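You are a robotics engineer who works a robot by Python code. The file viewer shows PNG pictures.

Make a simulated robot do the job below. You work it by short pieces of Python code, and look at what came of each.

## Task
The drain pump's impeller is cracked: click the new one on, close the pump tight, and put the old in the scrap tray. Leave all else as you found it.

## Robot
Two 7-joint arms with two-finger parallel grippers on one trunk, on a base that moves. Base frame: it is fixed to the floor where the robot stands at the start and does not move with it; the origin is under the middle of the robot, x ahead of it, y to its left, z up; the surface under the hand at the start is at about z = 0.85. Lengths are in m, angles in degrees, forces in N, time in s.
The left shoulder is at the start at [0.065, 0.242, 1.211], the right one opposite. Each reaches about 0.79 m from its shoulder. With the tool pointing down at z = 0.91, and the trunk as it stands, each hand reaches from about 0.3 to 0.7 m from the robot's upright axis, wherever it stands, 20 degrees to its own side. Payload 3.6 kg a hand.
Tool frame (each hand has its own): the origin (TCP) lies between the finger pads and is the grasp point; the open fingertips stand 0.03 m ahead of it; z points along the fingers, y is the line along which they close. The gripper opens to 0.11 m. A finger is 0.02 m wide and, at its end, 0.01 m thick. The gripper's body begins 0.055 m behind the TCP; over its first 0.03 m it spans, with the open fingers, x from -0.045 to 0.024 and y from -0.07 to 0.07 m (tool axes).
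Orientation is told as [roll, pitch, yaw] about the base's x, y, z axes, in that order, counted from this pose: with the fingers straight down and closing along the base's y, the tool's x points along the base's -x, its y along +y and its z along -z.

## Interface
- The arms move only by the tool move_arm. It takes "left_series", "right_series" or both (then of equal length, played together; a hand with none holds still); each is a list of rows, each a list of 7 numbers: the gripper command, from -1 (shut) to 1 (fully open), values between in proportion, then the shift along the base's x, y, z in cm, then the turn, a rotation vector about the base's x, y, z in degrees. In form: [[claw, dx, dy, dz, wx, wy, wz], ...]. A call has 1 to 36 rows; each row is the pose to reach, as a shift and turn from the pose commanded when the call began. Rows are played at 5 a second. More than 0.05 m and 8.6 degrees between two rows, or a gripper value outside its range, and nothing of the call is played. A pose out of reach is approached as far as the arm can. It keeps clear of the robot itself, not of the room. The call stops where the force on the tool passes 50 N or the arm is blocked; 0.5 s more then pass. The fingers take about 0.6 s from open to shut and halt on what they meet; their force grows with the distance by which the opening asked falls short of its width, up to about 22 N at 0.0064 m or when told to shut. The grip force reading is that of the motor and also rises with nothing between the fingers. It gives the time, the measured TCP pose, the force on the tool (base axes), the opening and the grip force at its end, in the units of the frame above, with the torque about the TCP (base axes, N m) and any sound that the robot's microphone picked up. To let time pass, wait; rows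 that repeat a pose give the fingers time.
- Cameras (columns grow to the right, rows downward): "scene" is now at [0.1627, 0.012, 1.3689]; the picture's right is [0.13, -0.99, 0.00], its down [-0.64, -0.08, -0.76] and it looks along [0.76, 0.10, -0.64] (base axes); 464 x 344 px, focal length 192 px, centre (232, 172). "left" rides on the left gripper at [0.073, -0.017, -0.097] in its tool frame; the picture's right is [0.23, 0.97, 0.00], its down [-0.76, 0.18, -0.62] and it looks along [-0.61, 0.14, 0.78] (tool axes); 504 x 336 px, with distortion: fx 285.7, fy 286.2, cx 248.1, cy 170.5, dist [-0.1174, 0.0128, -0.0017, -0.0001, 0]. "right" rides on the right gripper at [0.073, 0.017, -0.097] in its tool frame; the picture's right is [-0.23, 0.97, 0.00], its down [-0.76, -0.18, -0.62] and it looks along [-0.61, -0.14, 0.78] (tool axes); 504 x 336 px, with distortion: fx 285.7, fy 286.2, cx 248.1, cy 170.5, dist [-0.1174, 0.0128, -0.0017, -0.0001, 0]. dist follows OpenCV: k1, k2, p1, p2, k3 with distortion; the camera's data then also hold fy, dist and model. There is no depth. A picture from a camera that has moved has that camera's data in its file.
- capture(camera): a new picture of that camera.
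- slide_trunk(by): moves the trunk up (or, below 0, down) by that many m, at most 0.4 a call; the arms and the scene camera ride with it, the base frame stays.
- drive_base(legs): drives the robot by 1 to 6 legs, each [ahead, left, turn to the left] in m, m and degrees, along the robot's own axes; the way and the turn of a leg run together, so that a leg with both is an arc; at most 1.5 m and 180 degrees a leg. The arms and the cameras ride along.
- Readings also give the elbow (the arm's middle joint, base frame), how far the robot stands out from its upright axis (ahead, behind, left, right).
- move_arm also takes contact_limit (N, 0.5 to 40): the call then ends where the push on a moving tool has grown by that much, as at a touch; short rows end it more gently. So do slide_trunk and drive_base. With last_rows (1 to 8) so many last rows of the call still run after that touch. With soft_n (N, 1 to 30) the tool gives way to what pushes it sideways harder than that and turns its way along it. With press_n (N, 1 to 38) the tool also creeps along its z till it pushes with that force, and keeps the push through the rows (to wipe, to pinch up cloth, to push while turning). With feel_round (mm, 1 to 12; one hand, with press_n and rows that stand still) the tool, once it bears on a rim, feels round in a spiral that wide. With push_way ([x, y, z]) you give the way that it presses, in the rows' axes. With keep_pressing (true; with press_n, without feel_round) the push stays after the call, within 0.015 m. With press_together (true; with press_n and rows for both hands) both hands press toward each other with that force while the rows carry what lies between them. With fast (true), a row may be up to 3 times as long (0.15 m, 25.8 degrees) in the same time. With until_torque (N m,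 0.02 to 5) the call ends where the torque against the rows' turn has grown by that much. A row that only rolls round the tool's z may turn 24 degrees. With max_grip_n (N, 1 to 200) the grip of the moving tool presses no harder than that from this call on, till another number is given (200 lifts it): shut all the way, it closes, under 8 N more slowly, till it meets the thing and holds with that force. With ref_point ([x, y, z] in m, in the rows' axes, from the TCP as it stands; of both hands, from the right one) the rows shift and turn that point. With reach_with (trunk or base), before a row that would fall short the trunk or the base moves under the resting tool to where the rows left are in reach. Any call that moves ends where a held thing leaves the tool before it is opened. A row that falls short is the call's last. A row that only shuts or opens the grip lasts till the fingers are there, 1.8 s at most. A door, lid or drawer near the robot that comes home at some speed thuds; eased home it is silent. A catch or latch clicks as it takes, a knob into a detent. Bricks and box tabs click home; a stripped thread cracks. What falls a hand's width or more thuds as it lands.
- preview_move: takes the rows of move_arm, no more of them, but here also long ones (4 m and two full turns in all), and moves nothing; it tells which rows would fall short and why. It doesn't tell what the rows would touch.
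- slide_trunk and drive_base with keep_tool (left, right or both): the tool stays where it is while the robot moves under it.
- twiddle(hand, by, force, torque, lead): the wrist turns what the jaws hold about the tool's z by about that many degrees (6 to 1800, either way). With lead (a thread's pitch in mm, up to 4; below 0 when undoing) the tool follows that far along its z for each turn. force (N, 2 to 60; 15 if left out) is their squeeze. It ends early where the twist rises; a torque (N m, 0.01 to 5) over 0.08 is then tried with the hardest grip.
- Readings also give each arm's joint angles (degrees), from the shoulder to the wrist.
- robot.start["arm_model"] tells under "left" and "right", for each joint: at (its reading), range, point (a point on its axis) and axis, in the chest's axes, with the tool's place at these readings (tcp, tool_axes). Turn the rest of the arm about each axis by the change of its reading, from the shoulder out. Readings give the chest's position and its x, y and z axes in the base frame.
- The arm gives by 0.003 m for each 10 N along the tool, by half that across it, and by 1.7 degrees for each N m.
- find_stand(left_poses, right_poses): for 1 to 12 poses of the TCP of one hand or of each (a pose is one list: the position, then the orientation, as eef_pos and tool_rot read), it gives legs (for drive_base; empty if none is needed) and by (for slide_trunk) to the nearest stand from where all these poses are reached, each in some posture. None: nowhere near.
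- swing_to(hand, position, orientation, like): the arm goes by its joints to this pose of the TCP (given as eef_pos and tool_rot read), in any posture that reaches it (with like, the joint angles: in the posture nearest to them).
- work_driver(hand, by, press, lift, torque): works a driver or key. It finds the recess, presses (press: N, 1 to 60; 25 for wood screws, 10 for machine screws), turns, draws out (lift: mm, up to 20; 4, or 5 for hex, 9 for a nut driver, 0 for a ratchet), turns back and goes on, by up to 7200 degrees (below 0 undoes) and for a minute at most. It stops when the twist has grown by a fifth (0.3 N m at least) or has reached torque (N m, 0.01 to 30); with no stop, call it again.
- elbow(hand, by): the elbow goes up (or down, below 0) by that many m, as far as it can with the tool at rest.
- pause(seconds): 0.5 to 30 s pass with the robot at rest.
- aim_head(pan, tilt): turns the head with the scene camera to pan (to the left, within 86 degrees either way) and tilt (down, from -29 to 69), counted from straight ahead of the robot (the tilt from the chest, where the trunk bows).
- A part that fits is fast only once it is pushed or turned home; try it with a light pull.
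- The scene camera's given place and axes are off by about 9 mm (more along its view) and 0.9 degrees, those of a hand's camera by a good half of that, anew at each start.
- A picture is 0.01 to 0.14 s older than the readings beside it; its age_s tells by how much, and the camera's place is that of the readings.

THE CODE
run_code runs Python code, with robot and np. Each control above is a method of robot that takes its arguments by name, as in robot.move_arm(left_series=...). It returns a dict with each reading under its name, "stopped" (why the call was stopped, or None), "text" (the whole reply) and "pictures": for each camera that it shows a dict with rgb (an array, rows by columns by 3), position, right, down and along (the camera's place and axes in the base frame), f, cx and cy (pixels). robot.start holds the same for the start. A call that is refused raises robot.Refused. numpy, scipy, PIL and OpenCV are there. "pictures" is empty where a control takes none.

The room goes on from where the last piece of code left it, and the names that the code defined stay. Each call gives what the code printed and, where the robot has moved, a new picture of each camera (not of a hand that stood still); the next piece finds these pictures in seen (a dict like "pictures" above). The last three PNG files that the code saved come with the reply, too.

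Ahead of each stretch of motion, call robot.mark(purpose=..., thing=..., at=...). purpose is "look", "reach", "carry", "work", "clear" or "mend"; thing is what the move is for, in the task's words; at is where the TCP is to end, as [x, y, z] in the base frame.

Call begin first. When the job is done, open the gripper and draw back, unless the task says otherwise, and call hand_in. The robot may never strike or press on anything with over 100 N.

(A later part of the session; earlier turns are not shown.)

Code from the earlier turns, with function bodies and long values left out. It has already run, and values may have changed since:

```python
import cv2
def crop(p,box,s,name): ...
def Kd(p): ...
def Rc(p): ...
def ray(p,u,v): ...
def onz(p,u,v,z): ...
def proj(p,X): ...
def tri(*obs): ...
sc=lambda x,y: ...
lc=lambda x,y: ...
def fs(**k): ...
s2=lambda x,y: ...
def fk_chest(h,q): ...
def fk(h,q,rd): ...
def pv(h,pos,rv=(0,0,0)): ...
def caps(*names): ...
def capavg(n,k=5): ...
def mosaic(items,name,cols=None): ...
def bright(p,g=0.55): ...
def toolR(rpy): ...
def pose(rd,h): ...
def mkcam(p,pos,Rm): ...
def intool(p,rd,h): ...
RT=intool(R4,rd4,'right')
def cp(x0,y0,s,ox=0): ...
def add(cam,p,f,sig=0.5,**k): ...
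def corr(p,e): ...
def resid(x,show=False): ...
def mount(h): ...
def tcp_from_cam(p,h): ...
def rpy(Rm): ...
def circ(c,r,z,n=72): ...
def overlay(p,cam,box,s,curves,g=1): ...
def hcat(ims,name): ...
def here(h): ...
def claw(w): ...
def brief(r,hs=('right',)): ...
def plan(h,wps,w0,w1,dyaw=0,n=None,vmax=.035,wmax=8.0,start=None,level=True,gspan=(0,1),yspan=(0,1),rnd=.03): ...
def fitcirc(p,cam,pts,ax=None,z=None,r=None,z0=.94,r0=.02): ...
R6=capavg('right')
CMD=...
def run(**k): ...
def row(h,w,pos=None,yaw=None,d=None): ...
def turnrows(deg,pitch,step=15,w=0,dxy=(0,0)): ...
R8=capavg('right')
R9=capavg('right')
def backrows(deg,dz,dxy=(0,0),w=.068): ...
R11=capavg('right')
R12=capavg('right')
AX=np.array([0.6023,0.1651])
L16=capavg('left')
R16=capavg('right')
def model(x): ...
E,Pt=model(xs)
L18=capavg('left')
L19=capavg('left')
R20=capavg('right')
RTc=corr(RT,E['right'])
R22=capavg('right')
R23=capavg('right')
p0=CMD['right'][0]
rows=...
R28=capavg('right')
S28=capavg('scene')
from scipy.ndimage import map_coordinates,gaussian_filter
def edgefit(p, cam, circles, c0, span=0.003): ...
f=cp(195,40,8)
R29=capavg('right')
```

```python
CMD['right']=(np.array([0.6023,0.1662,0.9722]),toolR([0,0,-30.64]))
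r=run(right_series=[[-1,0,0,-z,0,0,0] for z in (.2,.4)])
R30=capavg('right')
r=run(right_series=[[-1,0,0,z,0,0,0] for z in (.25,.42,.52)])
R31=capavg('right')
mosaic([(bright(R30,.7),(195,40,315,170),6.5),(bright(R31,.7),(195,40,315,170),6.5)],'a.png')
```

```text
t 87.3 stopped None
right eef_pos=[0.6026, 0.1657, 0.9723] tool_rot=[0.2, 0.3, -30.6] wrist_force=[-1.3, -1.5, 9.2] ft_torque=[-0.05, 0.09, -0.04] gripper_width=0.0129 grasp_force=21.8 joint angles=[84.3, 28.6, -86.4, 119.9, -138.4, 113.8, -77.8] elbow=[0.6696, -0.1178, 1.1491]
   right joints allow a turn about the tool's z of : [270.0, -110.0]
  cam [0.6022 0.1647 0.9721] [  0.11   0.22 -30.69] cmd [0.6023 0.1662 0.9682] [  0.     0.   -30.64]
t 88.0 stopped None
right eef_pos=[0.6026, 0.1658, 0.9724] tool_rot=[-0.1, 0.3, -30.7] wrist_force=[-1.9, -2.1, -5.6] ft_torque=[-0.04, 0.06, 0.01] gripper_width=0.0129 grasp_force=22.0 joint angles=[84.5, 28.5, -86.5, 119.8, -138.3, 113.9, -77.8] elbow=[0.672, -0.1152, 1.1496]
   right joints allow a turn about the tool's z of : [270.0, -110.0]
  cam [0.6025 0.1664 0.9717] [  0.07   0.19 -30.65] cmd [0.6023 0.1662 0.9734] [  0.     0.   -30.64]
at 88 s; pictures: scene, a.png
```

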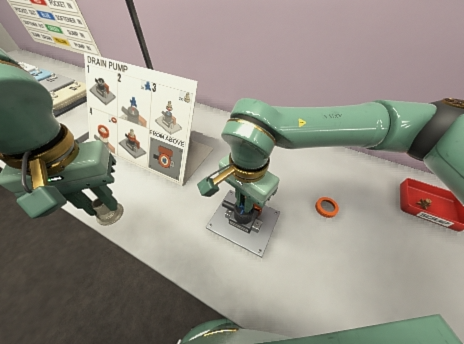

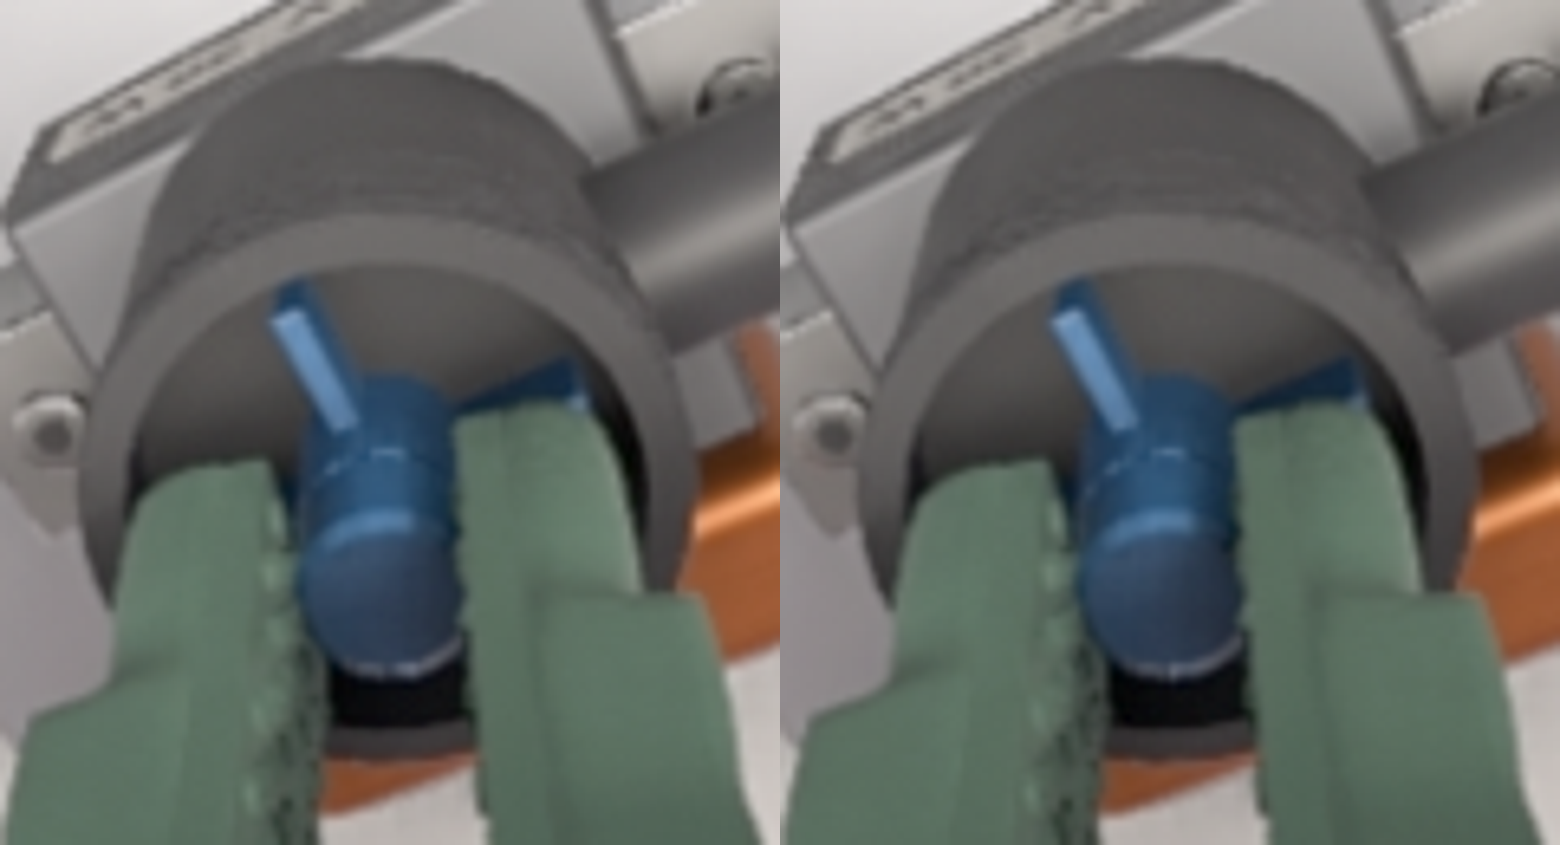

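```python
robot.mark(purpose='clear',thing='the new impeller',at=[0.6023,0.1655,1.025])
rows=[row('right',.022,d=[0,0,-.001]),row('right',.03,d=[0,0,-.001])]+plan('right',[[0.6023,0.1655,1.025]],.03,.05,start=CMD['right'],n=4)
r=run(right_series=rows)
R32=capavg('right');S32=capavg('scene')
mosaic([(bright(R20,.7),(195,15,315,135),6.5),(bright(R32,.7),(195,15,315,135),6.5)],'a.png')
mosaic([(S32,(305,185,350,230),14)],'b.png')
```

```text
t 90.1 stopped None
right eef_pos=[0.6043, 0.1659, 1.0253] tool_rot=[0.0, 0.4, -30.7] wrist_force=[0.1, 0.3, 0.4] ft_torque=[0.01, -0.02, -0.01] gripper_width=0.0508 grasp_force=0.1 joint angles=[91.0, 28.3, -82.9, 120.5, -132.2, 118.3, -79.1] elbow=[0.676, -0.1146, 1.1869]
   right joints allow a turn about the tool's z of : [270.0, -100.0]
  cam [0.6023 0.1651 1.0262] [  0.05   0.3  -30.64] cmd [0.6023 0.1655 1.025 ] [  0.     0.   -30.64]
at 90 s; pictures: scene, right, a.png, b.png
```

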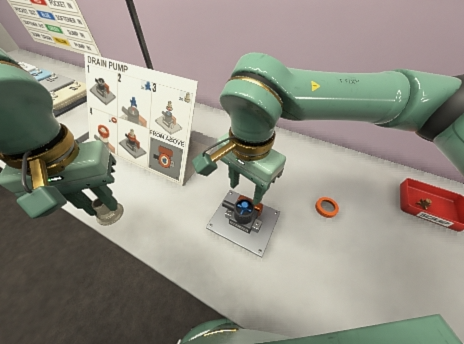

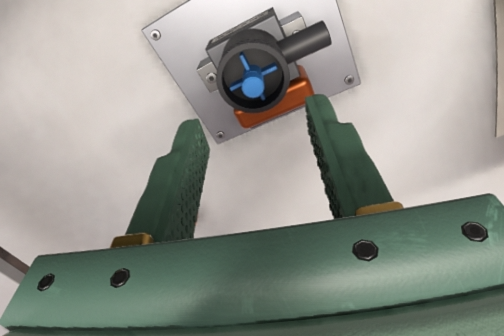

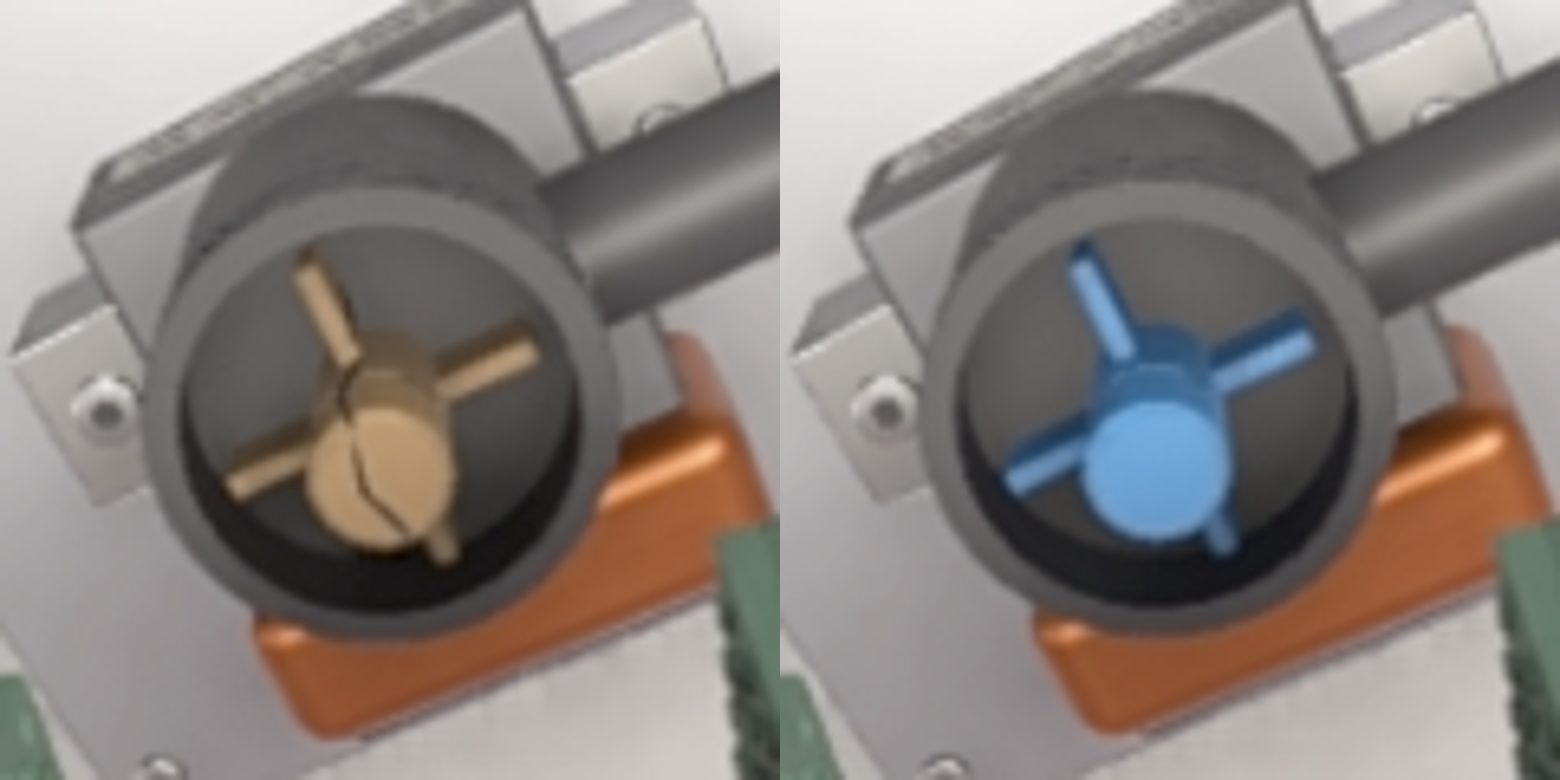

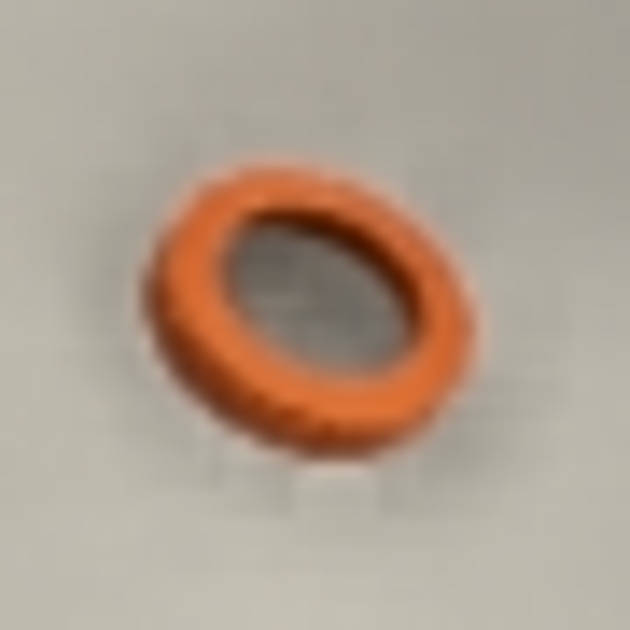

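```python
print('ring',onz(corr(S32,E['scene']),*cp(305,185,14)(320,293),.870))
rr=plan('right',[[0.689,-0.058,1.015],[0.6895,-0.0595,0.886]],.05,.08,dyaw=30.5,start=CMD['right'],n=14,rnd=.08,gspan=(0,.6),yspan=(0,.8))
rr+= [rr[-1]]*2
z0=[-1,0,0,0,0,0,0]
lr=[z0,z0]+plan('left',[[0.6026,0.1648,1.05],[0.6026,0.1648,1.009]],0,0,start=CMD['left'],n=14,rnd=.025)
print(robot.preview_move(right_series=rr,left_series=lr)['text'])
robot.mark(purpose='carry',thing="the pump's cover, back onto the pump",at=[0.6026,0.1648,0.989])
r=run(right_series=rr,left_series=lr)
L33=capavg('left');R33=capavg('right')
mosaic([(bright(L19,.7),(110,0,370,190),3),(bright(L33,.7),(110,0,370,190),3)],'a.png')
mosaic([(R16,(150,40,360,220),3.7),(R33,(150,40,360,220),3.7)],'b.png')
```

```text
ring [ 0.6908 -0.0601  0.87  ]
every row is in reach
t 94.2 stopped None
left eef_pos=[0.6011, 0.1649, 1.0096] tool_rot=[0.1, 0.1, 28.4] wrist_force=[-0.3, -1.2, 0.5] ft_torque=[-0.01, -0.01, 0.04] gripper_width=0.0225 grasp_force=21.9 joint angles=[89.9, 0.0, -85.4, 97.4, -136.0, 117.4, -112.6] elbow=[0.5168, 0.4417, 1.1727]
right eef_pos=[0.6925, -0.0584, 0.8859] tool_rot=[0.2, 0.2, -0.3] wrist_force=[-0.7, -0.6, -0.5] ft_torque=[0.02, 0.01, 0.01] gripper_width=0.0789 grasp_force=0.0 joint angles=[78.7, 68.5, -95.4, 119.2, -132.8, 87.9, -133.7] elbow=[0.5779, -0.3147, 1.1641]
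   left joints allow a turn about the tool's z of : [70.0, -300.0]
   right joints allow a turn about the tool's z of : [330.0, -40.0]
  cam [0.6026 0.1639 1.0097] [ 0.12 -0.07 28.31] cmd [0.6026 0.1648 1.009 ] [ 0.   0.  28.4]
  cam [ 0.6907 -0.0601  0.8865] [ 0.21  0.24 -0.21] cmd [ 0.6895 -0.0595  0.886 ] [ 0.    0.   -0.14]
at 94 s; pictures: scene, right, left, a.png, b.png
```

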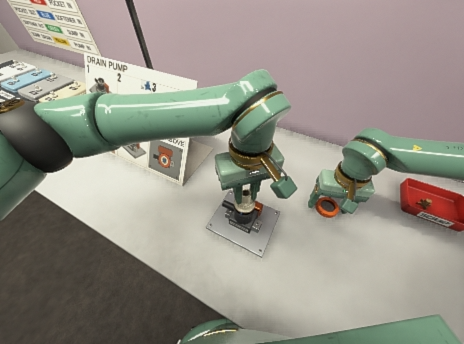

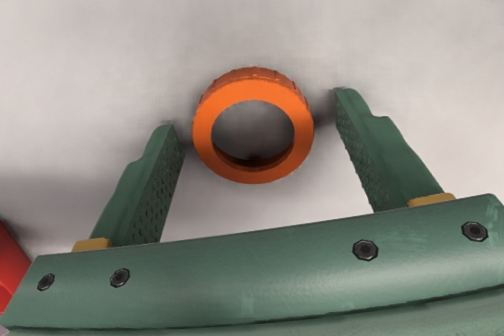

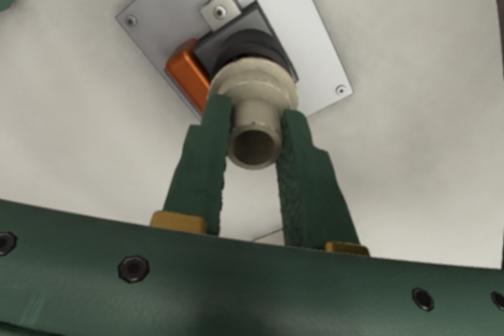

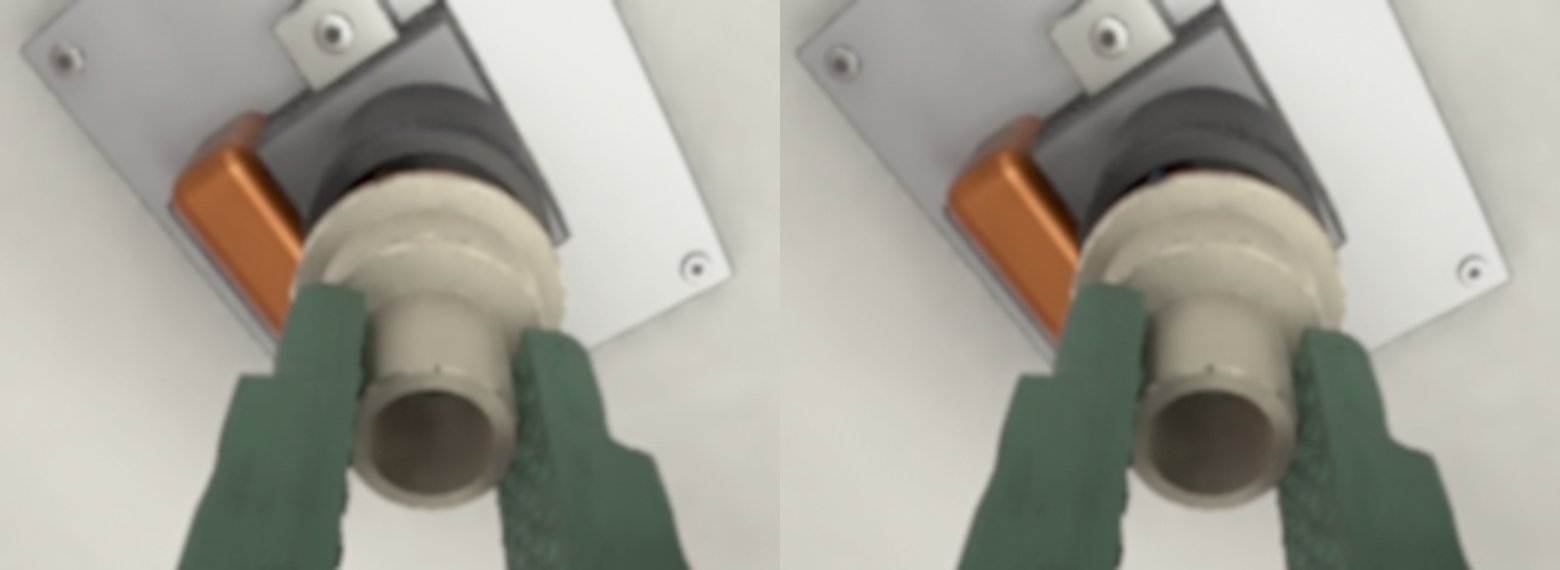

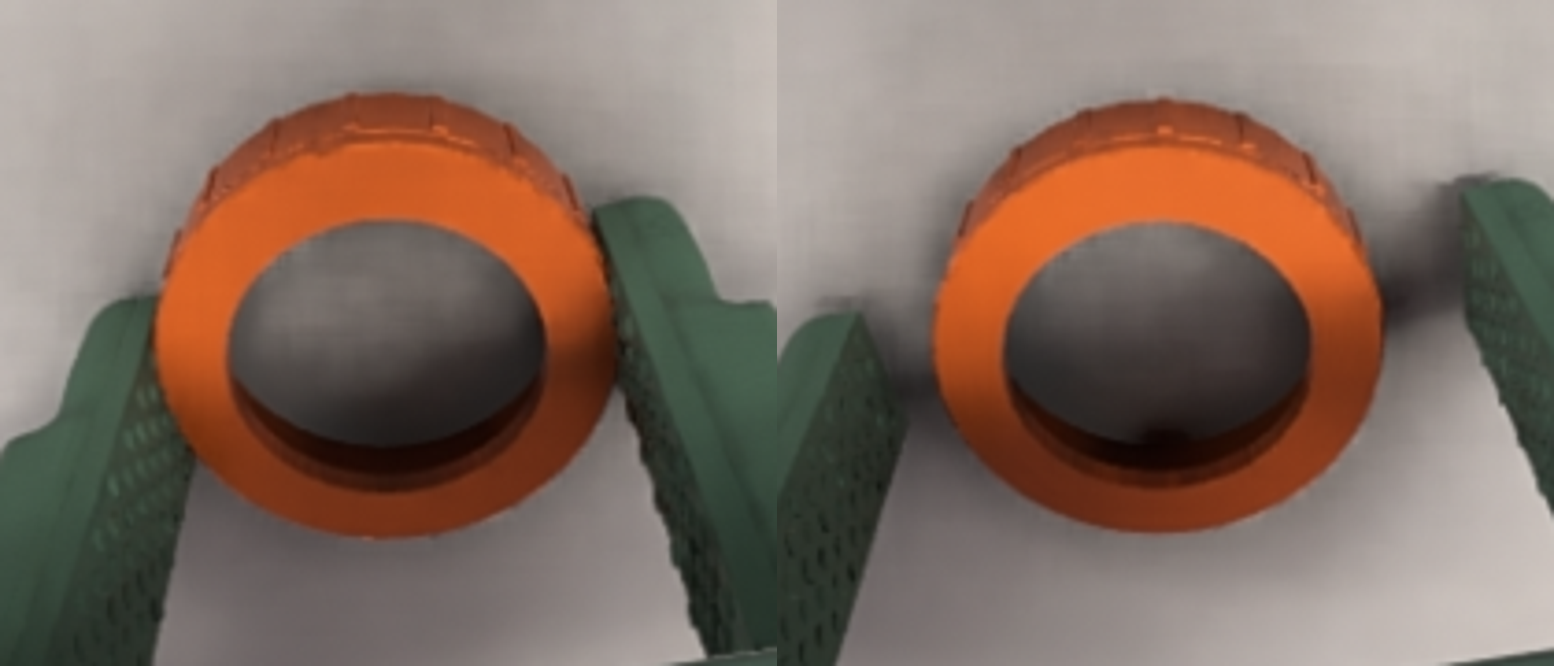

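```python
r=run(left_series=[[-1,.11,-.01,-z,0,0,0] for z in (.3,.8,1.2,1.5,1.7,1.9,2.1,2.3,2.5)],contact_limit=6)
L34=capavg('left');S34=capavg('scene')
mosaic([(bright(L18,.7),(100,0,370,190),2.9),(bright(L34,.7),(100,0,370,190),2.9)],'a.png')
def shift(a,b,box):
    A=cv2.cvtColor(a['rgb'],cv2.COLOR_RGB2GRAY).astype(np.float32);B=cv2.cvtColor(b['rgb'],cv2.COLOR_RGB2GRAY).astype(np.float32)
    x0,y0,x1,y1=box;M=np.array([[1,0,x0],[0,1,y0]],np.float32)
    cc,M=cv2.findTransformECC(A[y0:y1,x0:x1],B,M,cv2.MOTION_TRANSLATION,(3,100,1e-6),None,3);return (M[:,2]-[x0,y0]).round(2),round(cc,3)
for n,b in dict(screw_c=(108,12,138,42),screw_b=(335,86,362,114),coil=(157,50,200,100),spout=(232,126,276,168),flange=(225,50,290,66)).items():print(n,shift(L18,L34,b))
def ringfit(p,z):
    im=p['rgb'].astype(float);o=(im[...,0]-im[...,1])/(im[...,0]+im[...,1]+1)
    def sc_(c):
        a=np.radians(np.r_[np.linspace(120,160,15),np.linspace(225,255,15)]);u=np.c_[np.cos(a),np.sin(a)];s=0
        for e,sg in((-.0005,1),(.0005,-1)):
            s+=sg*map_coordinates(o,proj(RTc,np.c_[c+u*(.0286+e),np.full(len(a),z)]).T[::-1],order=1).mean()
        return s
    return max((sc_(np.array([x,y])),round(x,4),round(y,4)) for x in np.arange(-.004,.004,.0001) for y in np.arange(-.003,.003,.0001))
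for n,p,z in(('R8',R8,.0128),('R11',R11,.0128),('R12',R12,.0128),('R16',R16,.0128),('R33',R33,.0163)):print(n,ringfit(p,z))
```

```text
t 96.7 stopped stopped in row 9 (left hand): the force on the tool changed by as much as was asked; the commanded pose now lies on the row's line, as far along as the tool got
left eef_pos=[0.603, 0.1645, 0.9869] tool_rot=[0.1, 0.1, 28.4] wrist_force=[0.3, -0.1, 1.0] ft_torque=[-0.03, 0.01, 0.01] gripper_width=0.0225 grasp_force=21.7 joint angles=[87.0, -0.2, -86.5, 96.6, -138.4, 116.3, -112.7] elbow=[0.5139, 0.4386, 1.1579]
   left joints allow a turn about the tool's z of : [70.0, -300.0]
   stopped in row 9 (left hand) : the force on the tool changed by as much as was asked; the commanded pose now lies on the row's line, as far along as the tool got
  cam [0.6031 0.164  0.9874] [ 0.13 -0.02 28.41] cmd [0.6037 0.1647 0.984 ] [ 0.   0.  28.4]
  cmd reset
screw_c (array([0.89, 1.1 ]), 0.99)
screw_b (array([0.74, 1.2 ]), 0.99)
coil (array([1.09, 1.44]), 0.997)
spout (array([-0.13,  0.1 ]), 0.996)
flange (array([ 0.21, -0.01]), 0.997)
R8 (np.float64(0.18867965014173782), np.float64(0.002), np.float64(-0.0))
R11 (np.float64(0.1607009126731832), np.float64(0.0004), np.float64(0.0006))
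R12 (np.float64(0.17040998449946526), np.float64(-0.0003), np.float64(0.0006))
R16 (np.float64(0.20399741943564492), np.float64(0.0022), np.float64(-0.0001))
R33 (np.float64(0.20353754127843515), np.float64(0.0004), np.float64(-0.001))
at 97 s; pictures: scene, left, a.png
```

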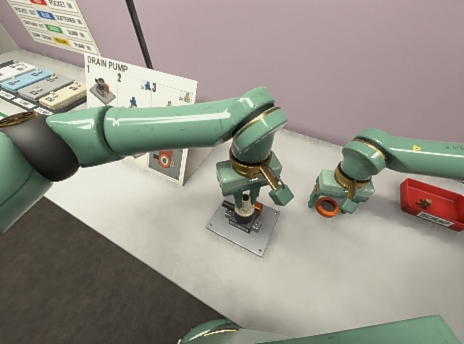

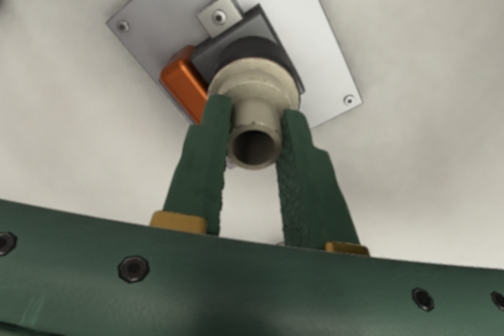

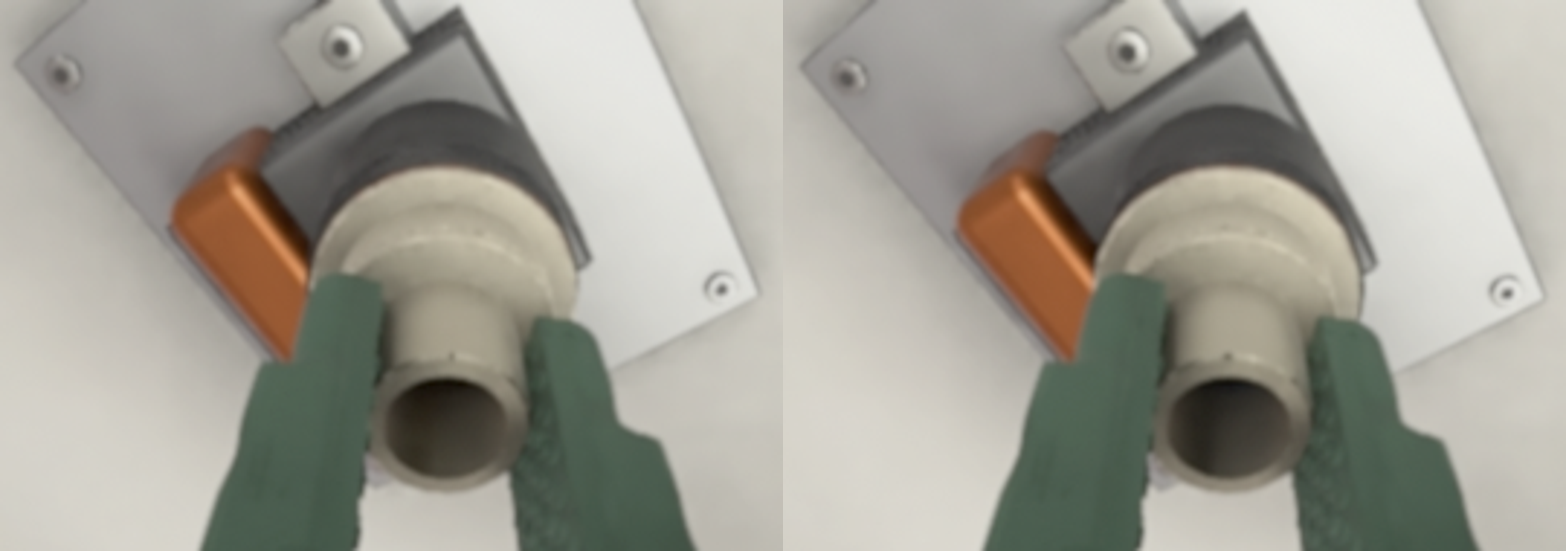

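```python
CMD['left']=(np.array([0.6037,0.1647,0.9878]),toolR([0,0,28.4]))
r=run(left_series=[[-1,.01,.09,0,0,0,0]])
L35=capavg('left')
for n,b in dict(screw_c=(108,12,138,42),screw_b=(335,86,362,114),coil=(157,50,200,100),spout=(232,126,276,168),flange=(225,50,290,66)).items():print(n,shift(L18,L35,b))
```

```text
t 97.2 stopped None
left eef_pos=[0.6036, 0.1654, 0.9876] tool_rot=[0.1, 0.1, 28.3] wrist_force=[-0.8, 0.0, 0.1] ft_torque=[0.0, -0.01, -0.02] gripper_width=0.0225 grasp_force=21.8 joint angles=[88.2, 0.0, -87.3, 96.8, -136.5, 114.9, -111.9] elbow=[0.5132, 0.4383, 1.1657]
   left joints allow a turn about the tool's z of : [70.0, -300.0]
  cam [0.6045 0.1646 0.9871] [ 0.15 -0.03 28.28] cmd [0.6038 0.1656 0.9878] [ 0.   0.  28.4]
screw_c (array([-0.02, -0.01]), 0.998)
screw_b (array([ 0.32, -0.13]), 0.995)
coil (array([ 0.05, -0.11]), 0.998)
spout (array([-0.17,  0.05]), 0.998)
flange (array([0.27, 0.04]), 0.998)
at 97 s; pictures: scene
```

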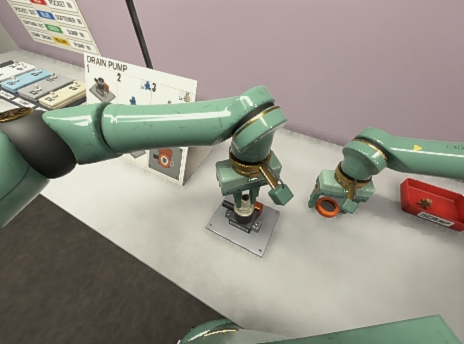

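```python
robot.mark(purpose='reach',thing="the pump's orange collar",at=[0.6893,-0.0607,0.8835])
tg=[0.6893,-0.0607,0.8835]
rr=[row('right',.07,tg),row('right',.062,tg)]+[row('right',0,tg)]*4
lr=[row('left',.03),row('left',.04)]+plan('left',[[0.6035,0.1656,1.045]],.04,.06,start=CMD['left'],n=4)
r=run(right_series=rr,left_series=lr)
L36=capavg('left');R36=capavg('right')
mosaic([(bright(L16,.7),(130,0,370,160),3.2),(bright(L36,.7),(130,0,370,160),3.2)],'a.png')
print(ringfit(R36,.0138))
```

```text
t 99.2 stopped None
left eef_pos=[0.6031, 0.1643, 1.0452] tool_rot=[0.1, 0.1, 28.3] wrist_force=[-0.2, -0.5, -0.1] ft_torque=[-0.01, -0.01, -0.01] gripper_width=0.0607 grasp_force=0.0 joint angles=[95.2, -0.3, -83.8, 97.0, -131.3, 118.8, -113.2] elbow=[0.5172, 0.4358, 1.2038]
right eef_pos=[0.6922, -0.0602, 0.8838] tool_rot=[0.2, 0.2, -0.3] wrist_force=[-0.3, 1.2, 2.1] ft_torque=[-0.02, 0.0, -0.01] gripper_width=0.0557 grasp_force=22.1 joint angles=[78.5, 68.6, -95.4, 118.9, -132.7, 87.5, -133.8] elbow=[0.579, -0.3114, 1.1641]
   left joints allow a turn about the tool's z of : [70.0, -300.0]
   right joints allow a turn about the tool's z of : [330.0, -40.0]
  cam [0.6042 0.1645 1.0451] [ 0.21  0.06 28.29] cmd [0.6035 0.1656 1.045 ] [ 0.   0.  28.4]
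  cam [ 0.6909 -0.0607  0.883 ] [ 0.21  0.19 -0.26] cmd [ 0.6893 -0.0607  0.8835] [ 0.    0.   -0.14]
(np.float64(0.21169910912565526), np.float64(0.0011), np.float64(0.0002))
at 99 s; pictures: scene, right, left, a.png
```

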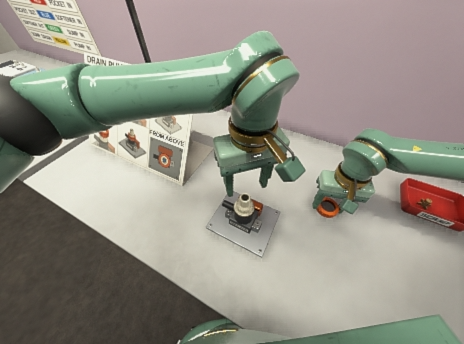

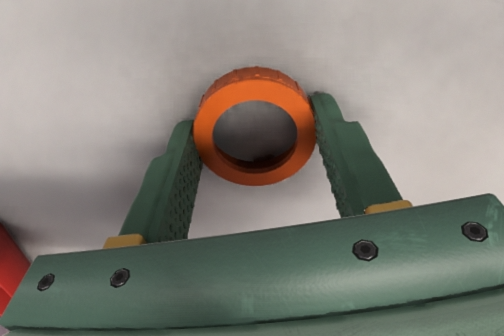

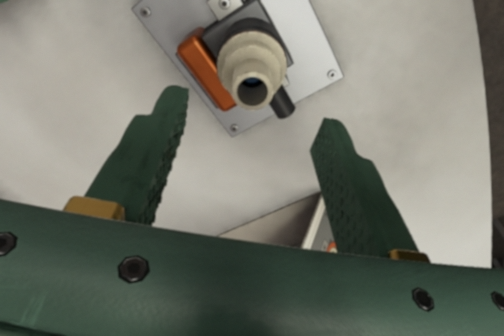

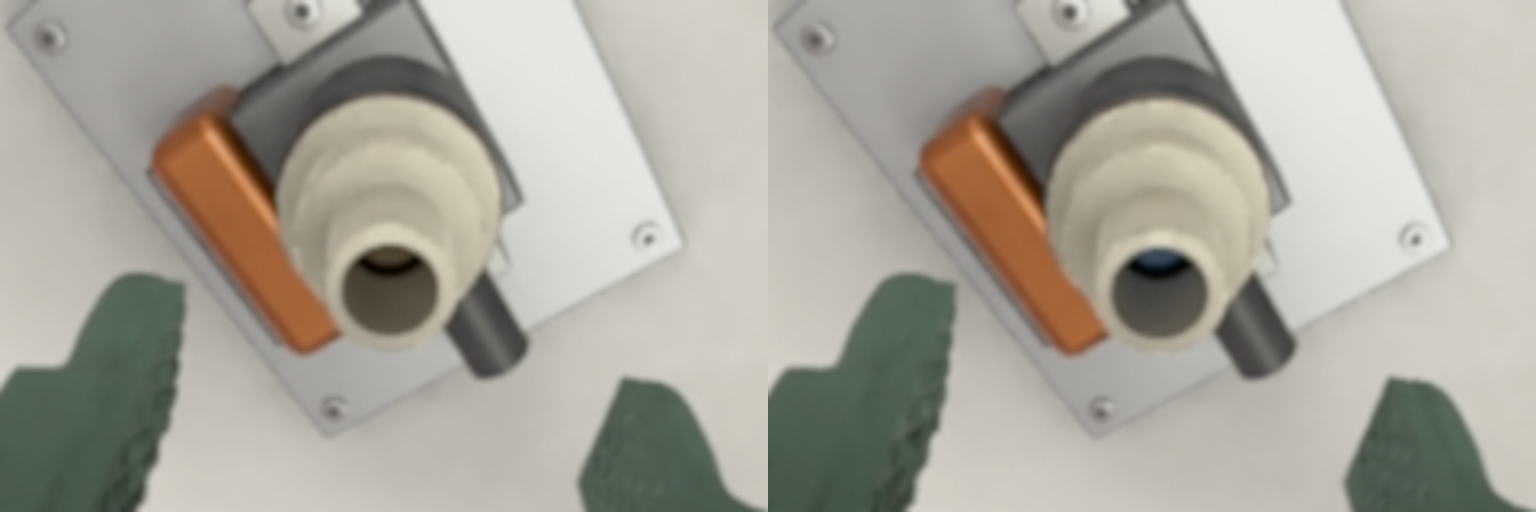

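```python
p0=CMD['right'][0];T2=[0.6026,0.1657]
rr=plan('right',[[p0[0]-.005,p0[1]+.015,1.03],[*T2,1.04],[*T2,0.988]],0,0,dyaw=50,start=CMD['right'],n=17,rnd=.06,yspan=(.3,.9))
lr=plan('left',[[0.49,0.42,1.13]],.06,.11,start=CMD['left'],n=10);lr+=[lr[-1]]*7
print((np.array(rr)[-6:,1:4]/100+p0).round(4))
print(robot.preview_move(right_series=rr,left_series=lr)['text'])
```

```text
[[0.6269 0.1028 1.037 ]
 [0.6175 0.1272 1.0374]
 [0.6082 0.1512 1.033 ]
 [0.6026 0.1657 1.0142]
 [0.6026 0.1657 0.9945]
 [0.6026 0.1657 0.988 ]]
every row is in reach
at 99 s; pictures: scene
```

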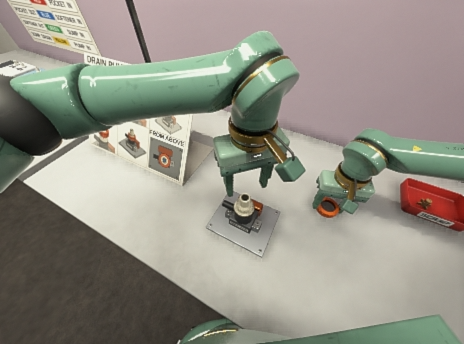

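```python
rr=plan('right',[[p0[0]-.005,p0[1]+.015,1.03],[*T2,1.042],[*T2,1.018]],0,0,dyaw=50,start=CMD['right'],n=15,rnd=.06,yspan=(.3,1))
rr+=[row('right',0,[*T2,z],49.86) for z in(1.009,0.998,0.989)]
lr=plan('left',[[0.49,0.42,1.13]],.06,.11,start=CMD['left'],n=10);lr+=[lr[-1]]*8
robot.mark(purpose='carry',thing="the pump's orange collar, back onto the pump",at=[*T2,0.965])
r=run(right_series=rr,left_series=lr)
R37=capavg('right');S37=capavg('scene')
mosaic([(bright(R37,.8),(175,35,335,195),6.5),(bright(S37,.7),(215,170,275,245),9)],'a.png')
print(ringfit(R37,.0135))
```

```text
t 103.1 stopped None
left eef_pos=[0.4871, 0.4201, 1.1276] tool_rot=[0.1, 0.4, 28.3] wrist_force=[0.2, 0.5, 0.8] ft_torque=[-0.01, 0.02, 0.02] gripper_width=0.1085 grasp_force=0.0 joint angles=[104.8, 52.9, -74.8, 131.7, -117.9, 128.7, -134.8] elbow=[0.3352, 0.6549, 1.2503]
right eef_pos=[0.6044, 0.1664, 0.9903] tool_rot=[0.5, 0.2, 49.6] wrist_force=[-0.3, -0.2, -0.1] ft_torque=[0.03, -0.04, 0.0] gripper_width=0.0557 grasp_force=21.7 joint angles=[95.1, 28.5, -94.0, 120.2, -126.5, 104.4, -152.3] elbow=[0.6737, -0.1163, 1.2027]
   left joints allow a turn about the tool's z of : [40.0, -330.0]
   right joints allow a turn about the tool's z of : [350.0, -30.0]
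  cam [0.4878 0.4195 1.1292] [ 0.09  0.15 28.28] cmd [0.49 0.42 1.13] [ 0.   0.  28.4]
  cam [0.6034 0.1644 0.9902] [ 0.38  0.11 49.77] cmd [0.6026 0.1657 0.989 ] [ 0.    0.   49.86]
(np.float64(0.20307516500104836), np.float64(0.0016), np.float64(0.0003))
at 103 s; pictures: scene, right, left, a.png
```

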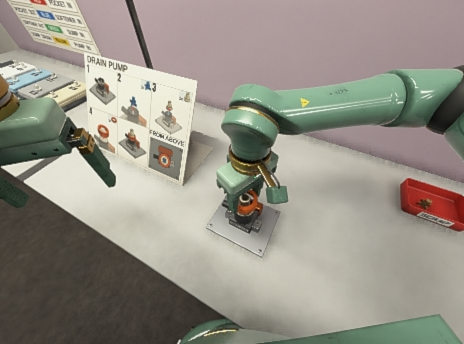

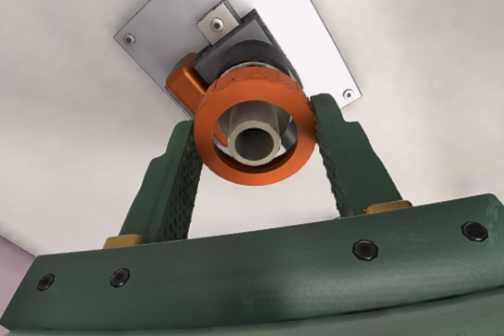

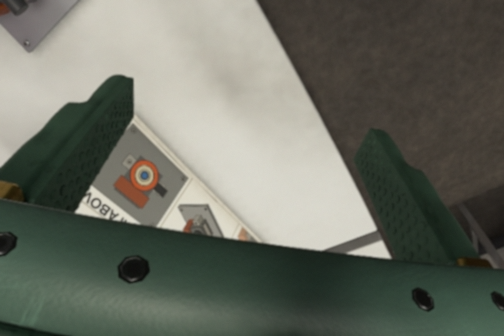

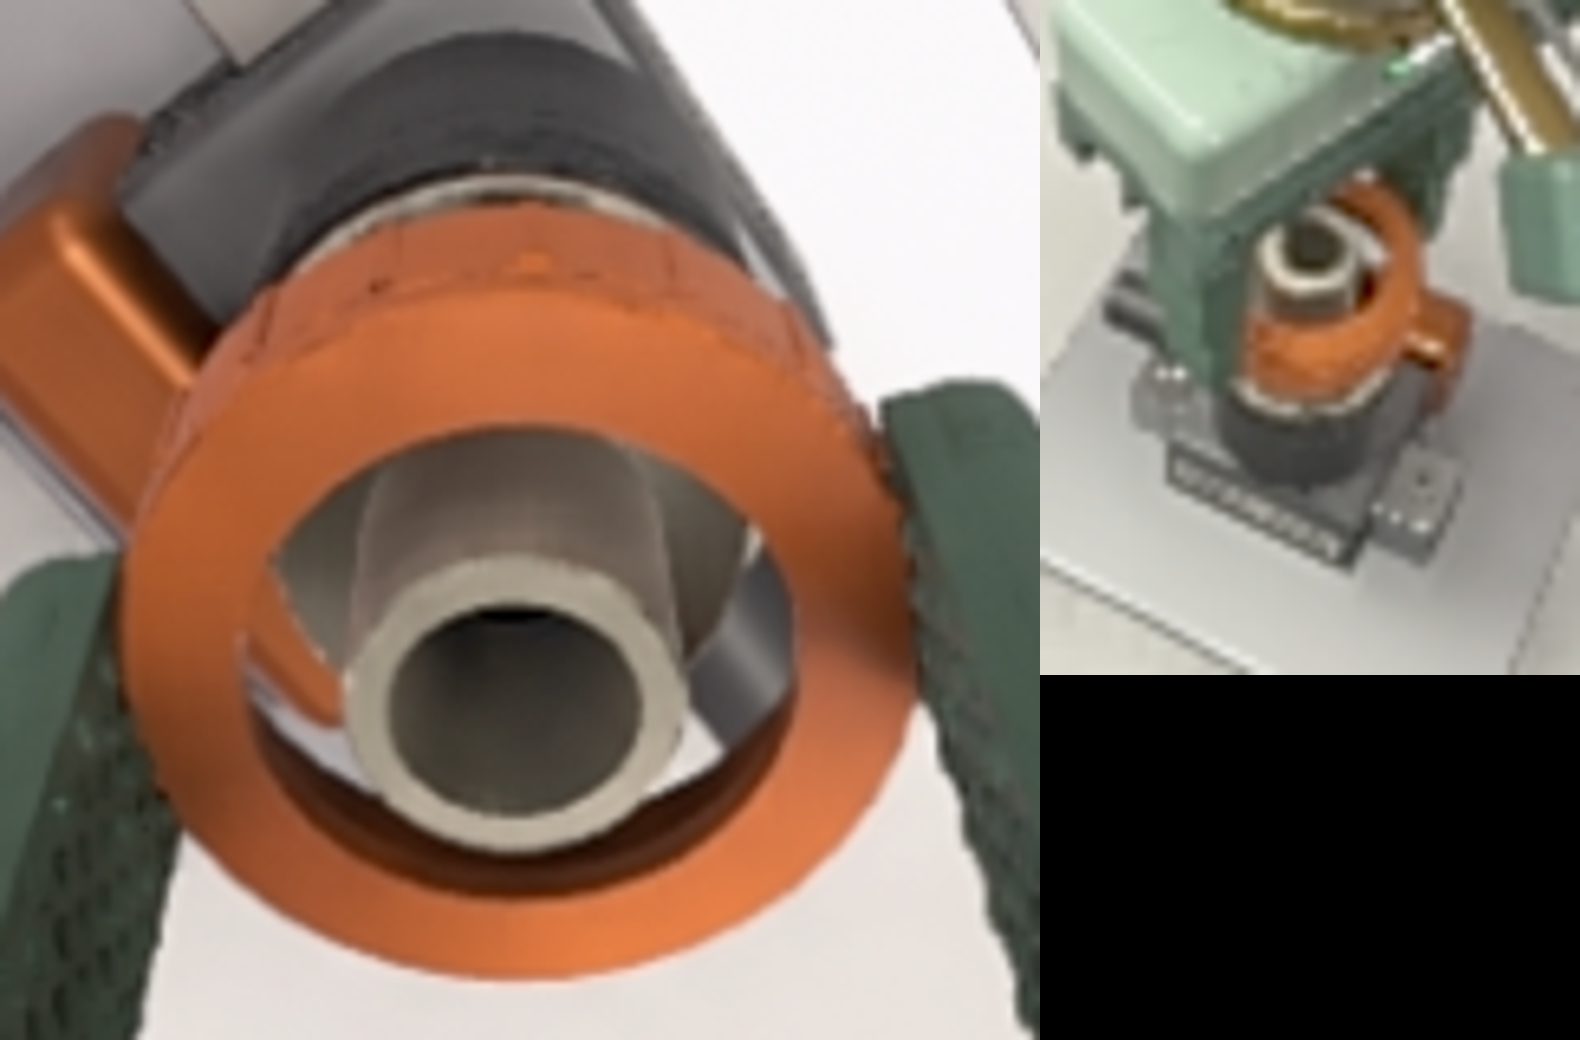

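```python
f=cp(175,35,6.5);g=cp(100,0,5)
a=fitcirc(RT,'right',[g(*u) for u in[(639,957),(880,957),(760,864),(760,1046)]],z=-.0217,r0=.009);print(a)
sp=[f(*u) for u in[(388,709),(642,709),(515,603),(515,815)]];rh=[f(*u) for u in[(243,660),(799,660),(521,422),(521,897)]]
print('spout',fitcirc(RT,'right',sp,r=a[2],z0=.01),fitcirc(RT,'right',sp,z=.0100))
g=cp(150,40,3.7);b=fitcirc(RT,'right',[g(*u) for u in[(227,355),(546,355),(387,219),(387,492)]],z=.0128);print(b)
print('ring',fitcirc(RT,'right',rh,r=b[2],z0=.013),fitcirc(RT,'right',rh,z=.0133))
```

```text
(array([ 0.0015, -0.0012]), -0.0217, np.float64(0.0088), 0.0001)
spout (array([-0.0001, -0.0004]), np.float64(0.0108), np.float64(0.0088), 0.0) (array([ 0.0004, -0.0003]), 0.01, np.float64(0.0087), 0.0)
(array([ 0.0014, -0.    ]), 0.0128, np.float64(0.0196), 0.0001)
ring (array([0.0005, 0.0001]), np.float64(0.0138), np.float64(0.0196), 0.0001) (array([0.0008, 0.0002]), 0.0133, np.float64(0.0195), 0.0001)
at 103 s; pictures: none, as the robot has not moved
```

```python
r=run(right_series=[[-1,.06,0,-z,0,0,0] for z in (.4,.9,1.3,1.6,1.9,2.1,2.3,2.5,2.7,2.9)],contact_limit=5)
R38=capavg('right')
mosaic([(R12,(170,40,340,220),4.5),(R38,(170,40,340,220),4.5)],'a.png')
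```

```text
t 105.2 stopped stopped in row 8 (right hand): the force on the tool changed by as much as was asked; the commanded pose now lies on the row's line, as far along as the tool got
right eef_pos=[0.6044, 0.1659, 0.9697] tool_rot=[0.5, 0.2, 49.6] wrist_force=[-0.7, -0.1, 1.7] ft_torque=[-0.06, 0.0, -0.02] gripper_width=0.0557 grasp_force=22.2 joint angles=[91.9, 28.2, -94.7, 119.2, -129.7, 103.7, -152.4] elbow=[0.6776, -0.1118, 1.1838]
   right joints allow a turn about the tool's z of : [350.0, -30.0]
   stopped in row 8 (right hand) : the force on the tool changed by as much as was asked; the commanded pose now lies on the row's line, as far along as the tool got
  cam [0.6034 0.1674 0.9701] [ 0.38  0.09 49.75] cmd [0.6032 0.1657 0.96  ] [ 0.    0.   49.86]
  cmd reset
at 105 s; pictures: scene, right, a.png
```

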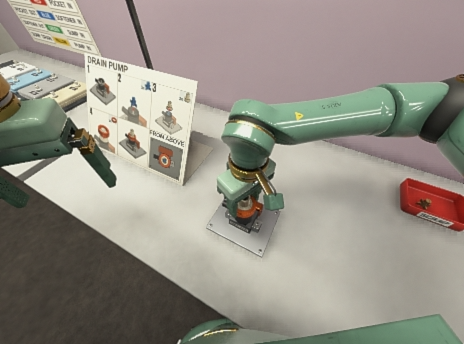

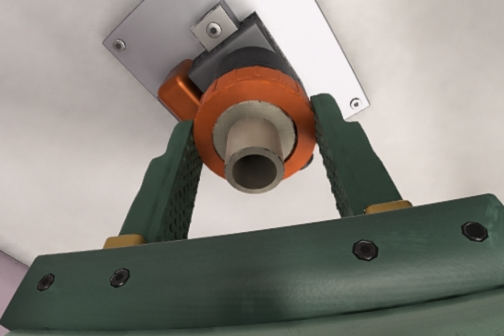

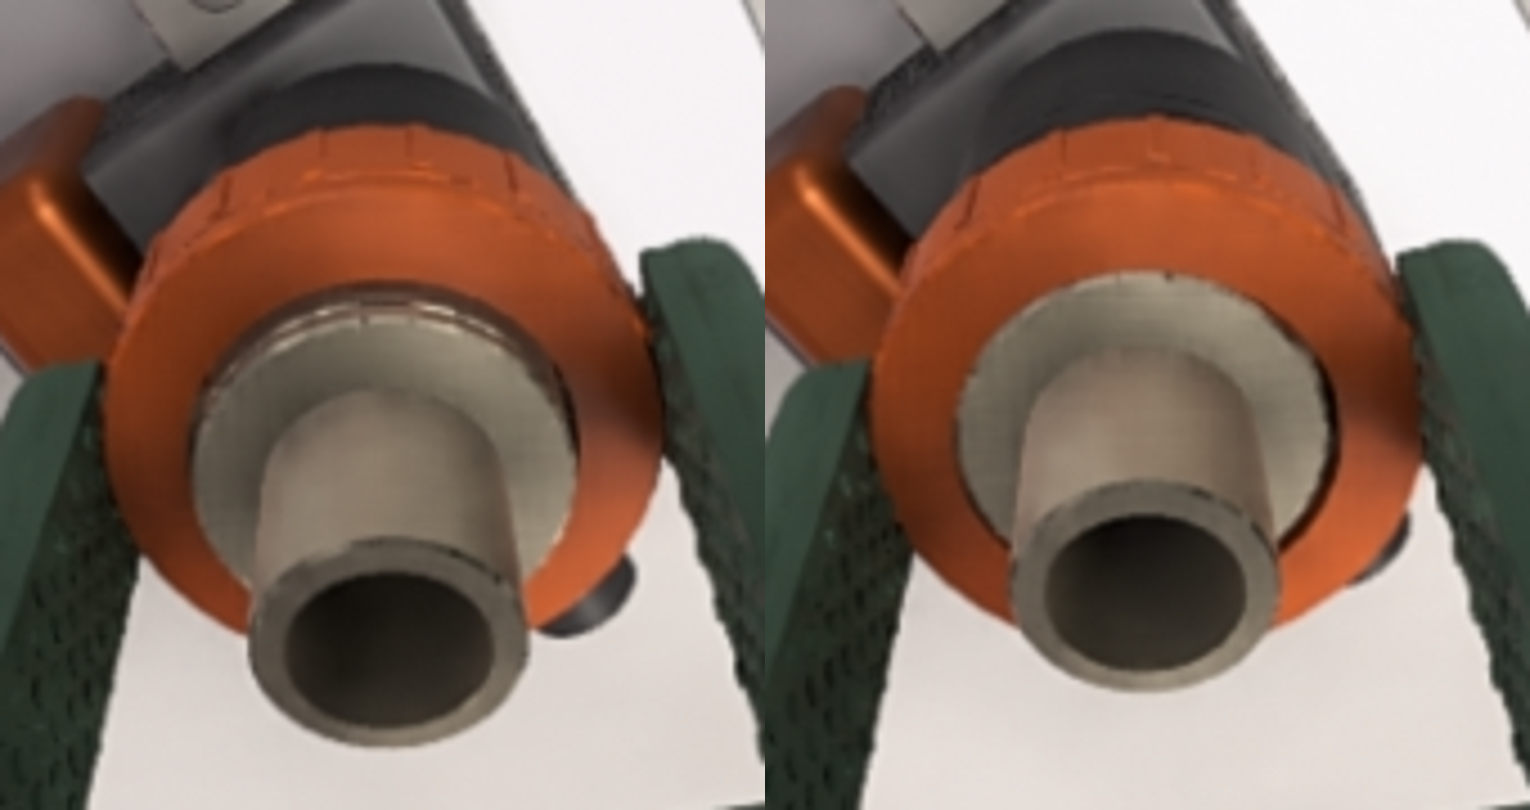

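```python
f=cp(170,40,4.5,765);g=cp(170,40,4.5)
sp=[f(*u) for u in[(1046,593),(1246,593),(1146,513),(1146,671)]]
print('spout now',fitcirc(RT,'right',sp,r=.0088,z0=-.01),fitcirc(RT,'right',sp,z=-.0098))
sp=[g(*u) for u in[(286,650),(493,650),(390,571),(390,729)]]
print('spout R12',fitcirc(RT,'right',sp,r=.0088,z0=-.01),fitcirc(RT,'right',sp,z=-.0162))
# plate-based pose: warp each picture to a top view of the plate / bracket plane and register
def topview(p,z,c,half=.02,res=.0002):
    q=corr(p,E['right']);u=np.arange(-half,half,res);X,Y=np.meshgrid(c[0]+u,c[1]+u)
    uv=proj(q,np.c_[X.ravel(),Y.ravel(),np.full(X.size,z)]).astype(np.float32)
    return cv2.remap(p['rgb'],uv[:,0].reshape(X.shape),uv[:,1].reshape(X.shape),cv2.INTER_CUBIC)
BS=tri((corr(R6,E['right']),*cp(100,0,5)(867,132)),(corr(R22,E['right']),*cp(195,60,6.5)(50,306)),(corr(R20,E['right']),*cp(190,10,8)(170,545)));print(BS)
BS=BS[0]
F=dict(c=Pt['c'],b=Pt['b'],bs=BS)
ims=[]
for k,X in F.items():
    ims.append(np.vstack([topview(p,X[2],X,.012,.0001) for p in(R9,R12,R38)]))
hcat(ims,'a.png')
for ref,nm in((R9,'R9'),(R11,'R11'),(R12,'R12')):
    t,Rm=tcp_from_cam(ref,'right');rf=ringfit(ref,.0128);cref=t+Rm@np.array([rf[1],rf[2],.029])
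    t,Rm=tcp_from_cam(R38,'right');rf=ringfit(R38,.0135);cnow=t+Rm@np.array([rf[1],rf[2],.0297])
    for k,X in F.items():
        A={'rgb':topview(ref,X[2],X,.012,.0001)};B={'rgb':topview(R38,X[2],X,.012,.0001)}
        s,cc=shift(A,B,(60,60,180,180));print(nm,k,s*.0001,cc,'ring offset',(cnow-cref)[:2]-s*.0001)
```

```text
spout now (array([ 0.0007, -0.0002]), np.float64(-0.0099), 0.0088, 0.0001) (array([ 0.0006, -0.0002]), -0.0098, np.float64(0.0088), 0.0001)
spout R12 (array([-0.0007,  0.0002]), np.float64(-0.0161), 0.0088, 0.0001) (array([-0.0006,  0.0002]), -0.0162, np.float64(0.0088), 0.0001)
(array([0.5913, 0.1277, 0.8879]), [0.0005, 0.0004, 0.0003])
R9 c [-0.0013  0.0009] 0.962 ring offset [0.0006 0.0006]
R9 b [-0.0008  0.0002] 0.605 ring offset [0.0001 0.0014]
R9 bs [-0.0009  0.0006] 0.973 ring offset [0.0003 0.0009]
R11 c [-0.0004  0.0002] 0.931 ring offset [0.0005 0.0013]
R11 b [-0.0005  0.0002] 0.563 ring offset [0.0005 0.0013]
R11 bs [-0.0003  0.0002] 0.978 ring offset [0.0004 0.0013]
R12 c [-0.0003  0.0011] 0.933 ring offset [0.0002 0.0012]
R12 b [-0.0021  0.0057] 0.202 ring offset [ 0.002  -0.0034]
R12 bs [-0.0004  0.0011] 0.976 ring offset [0.0004 0.0012]
at 105 s; pictures: a.png
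```

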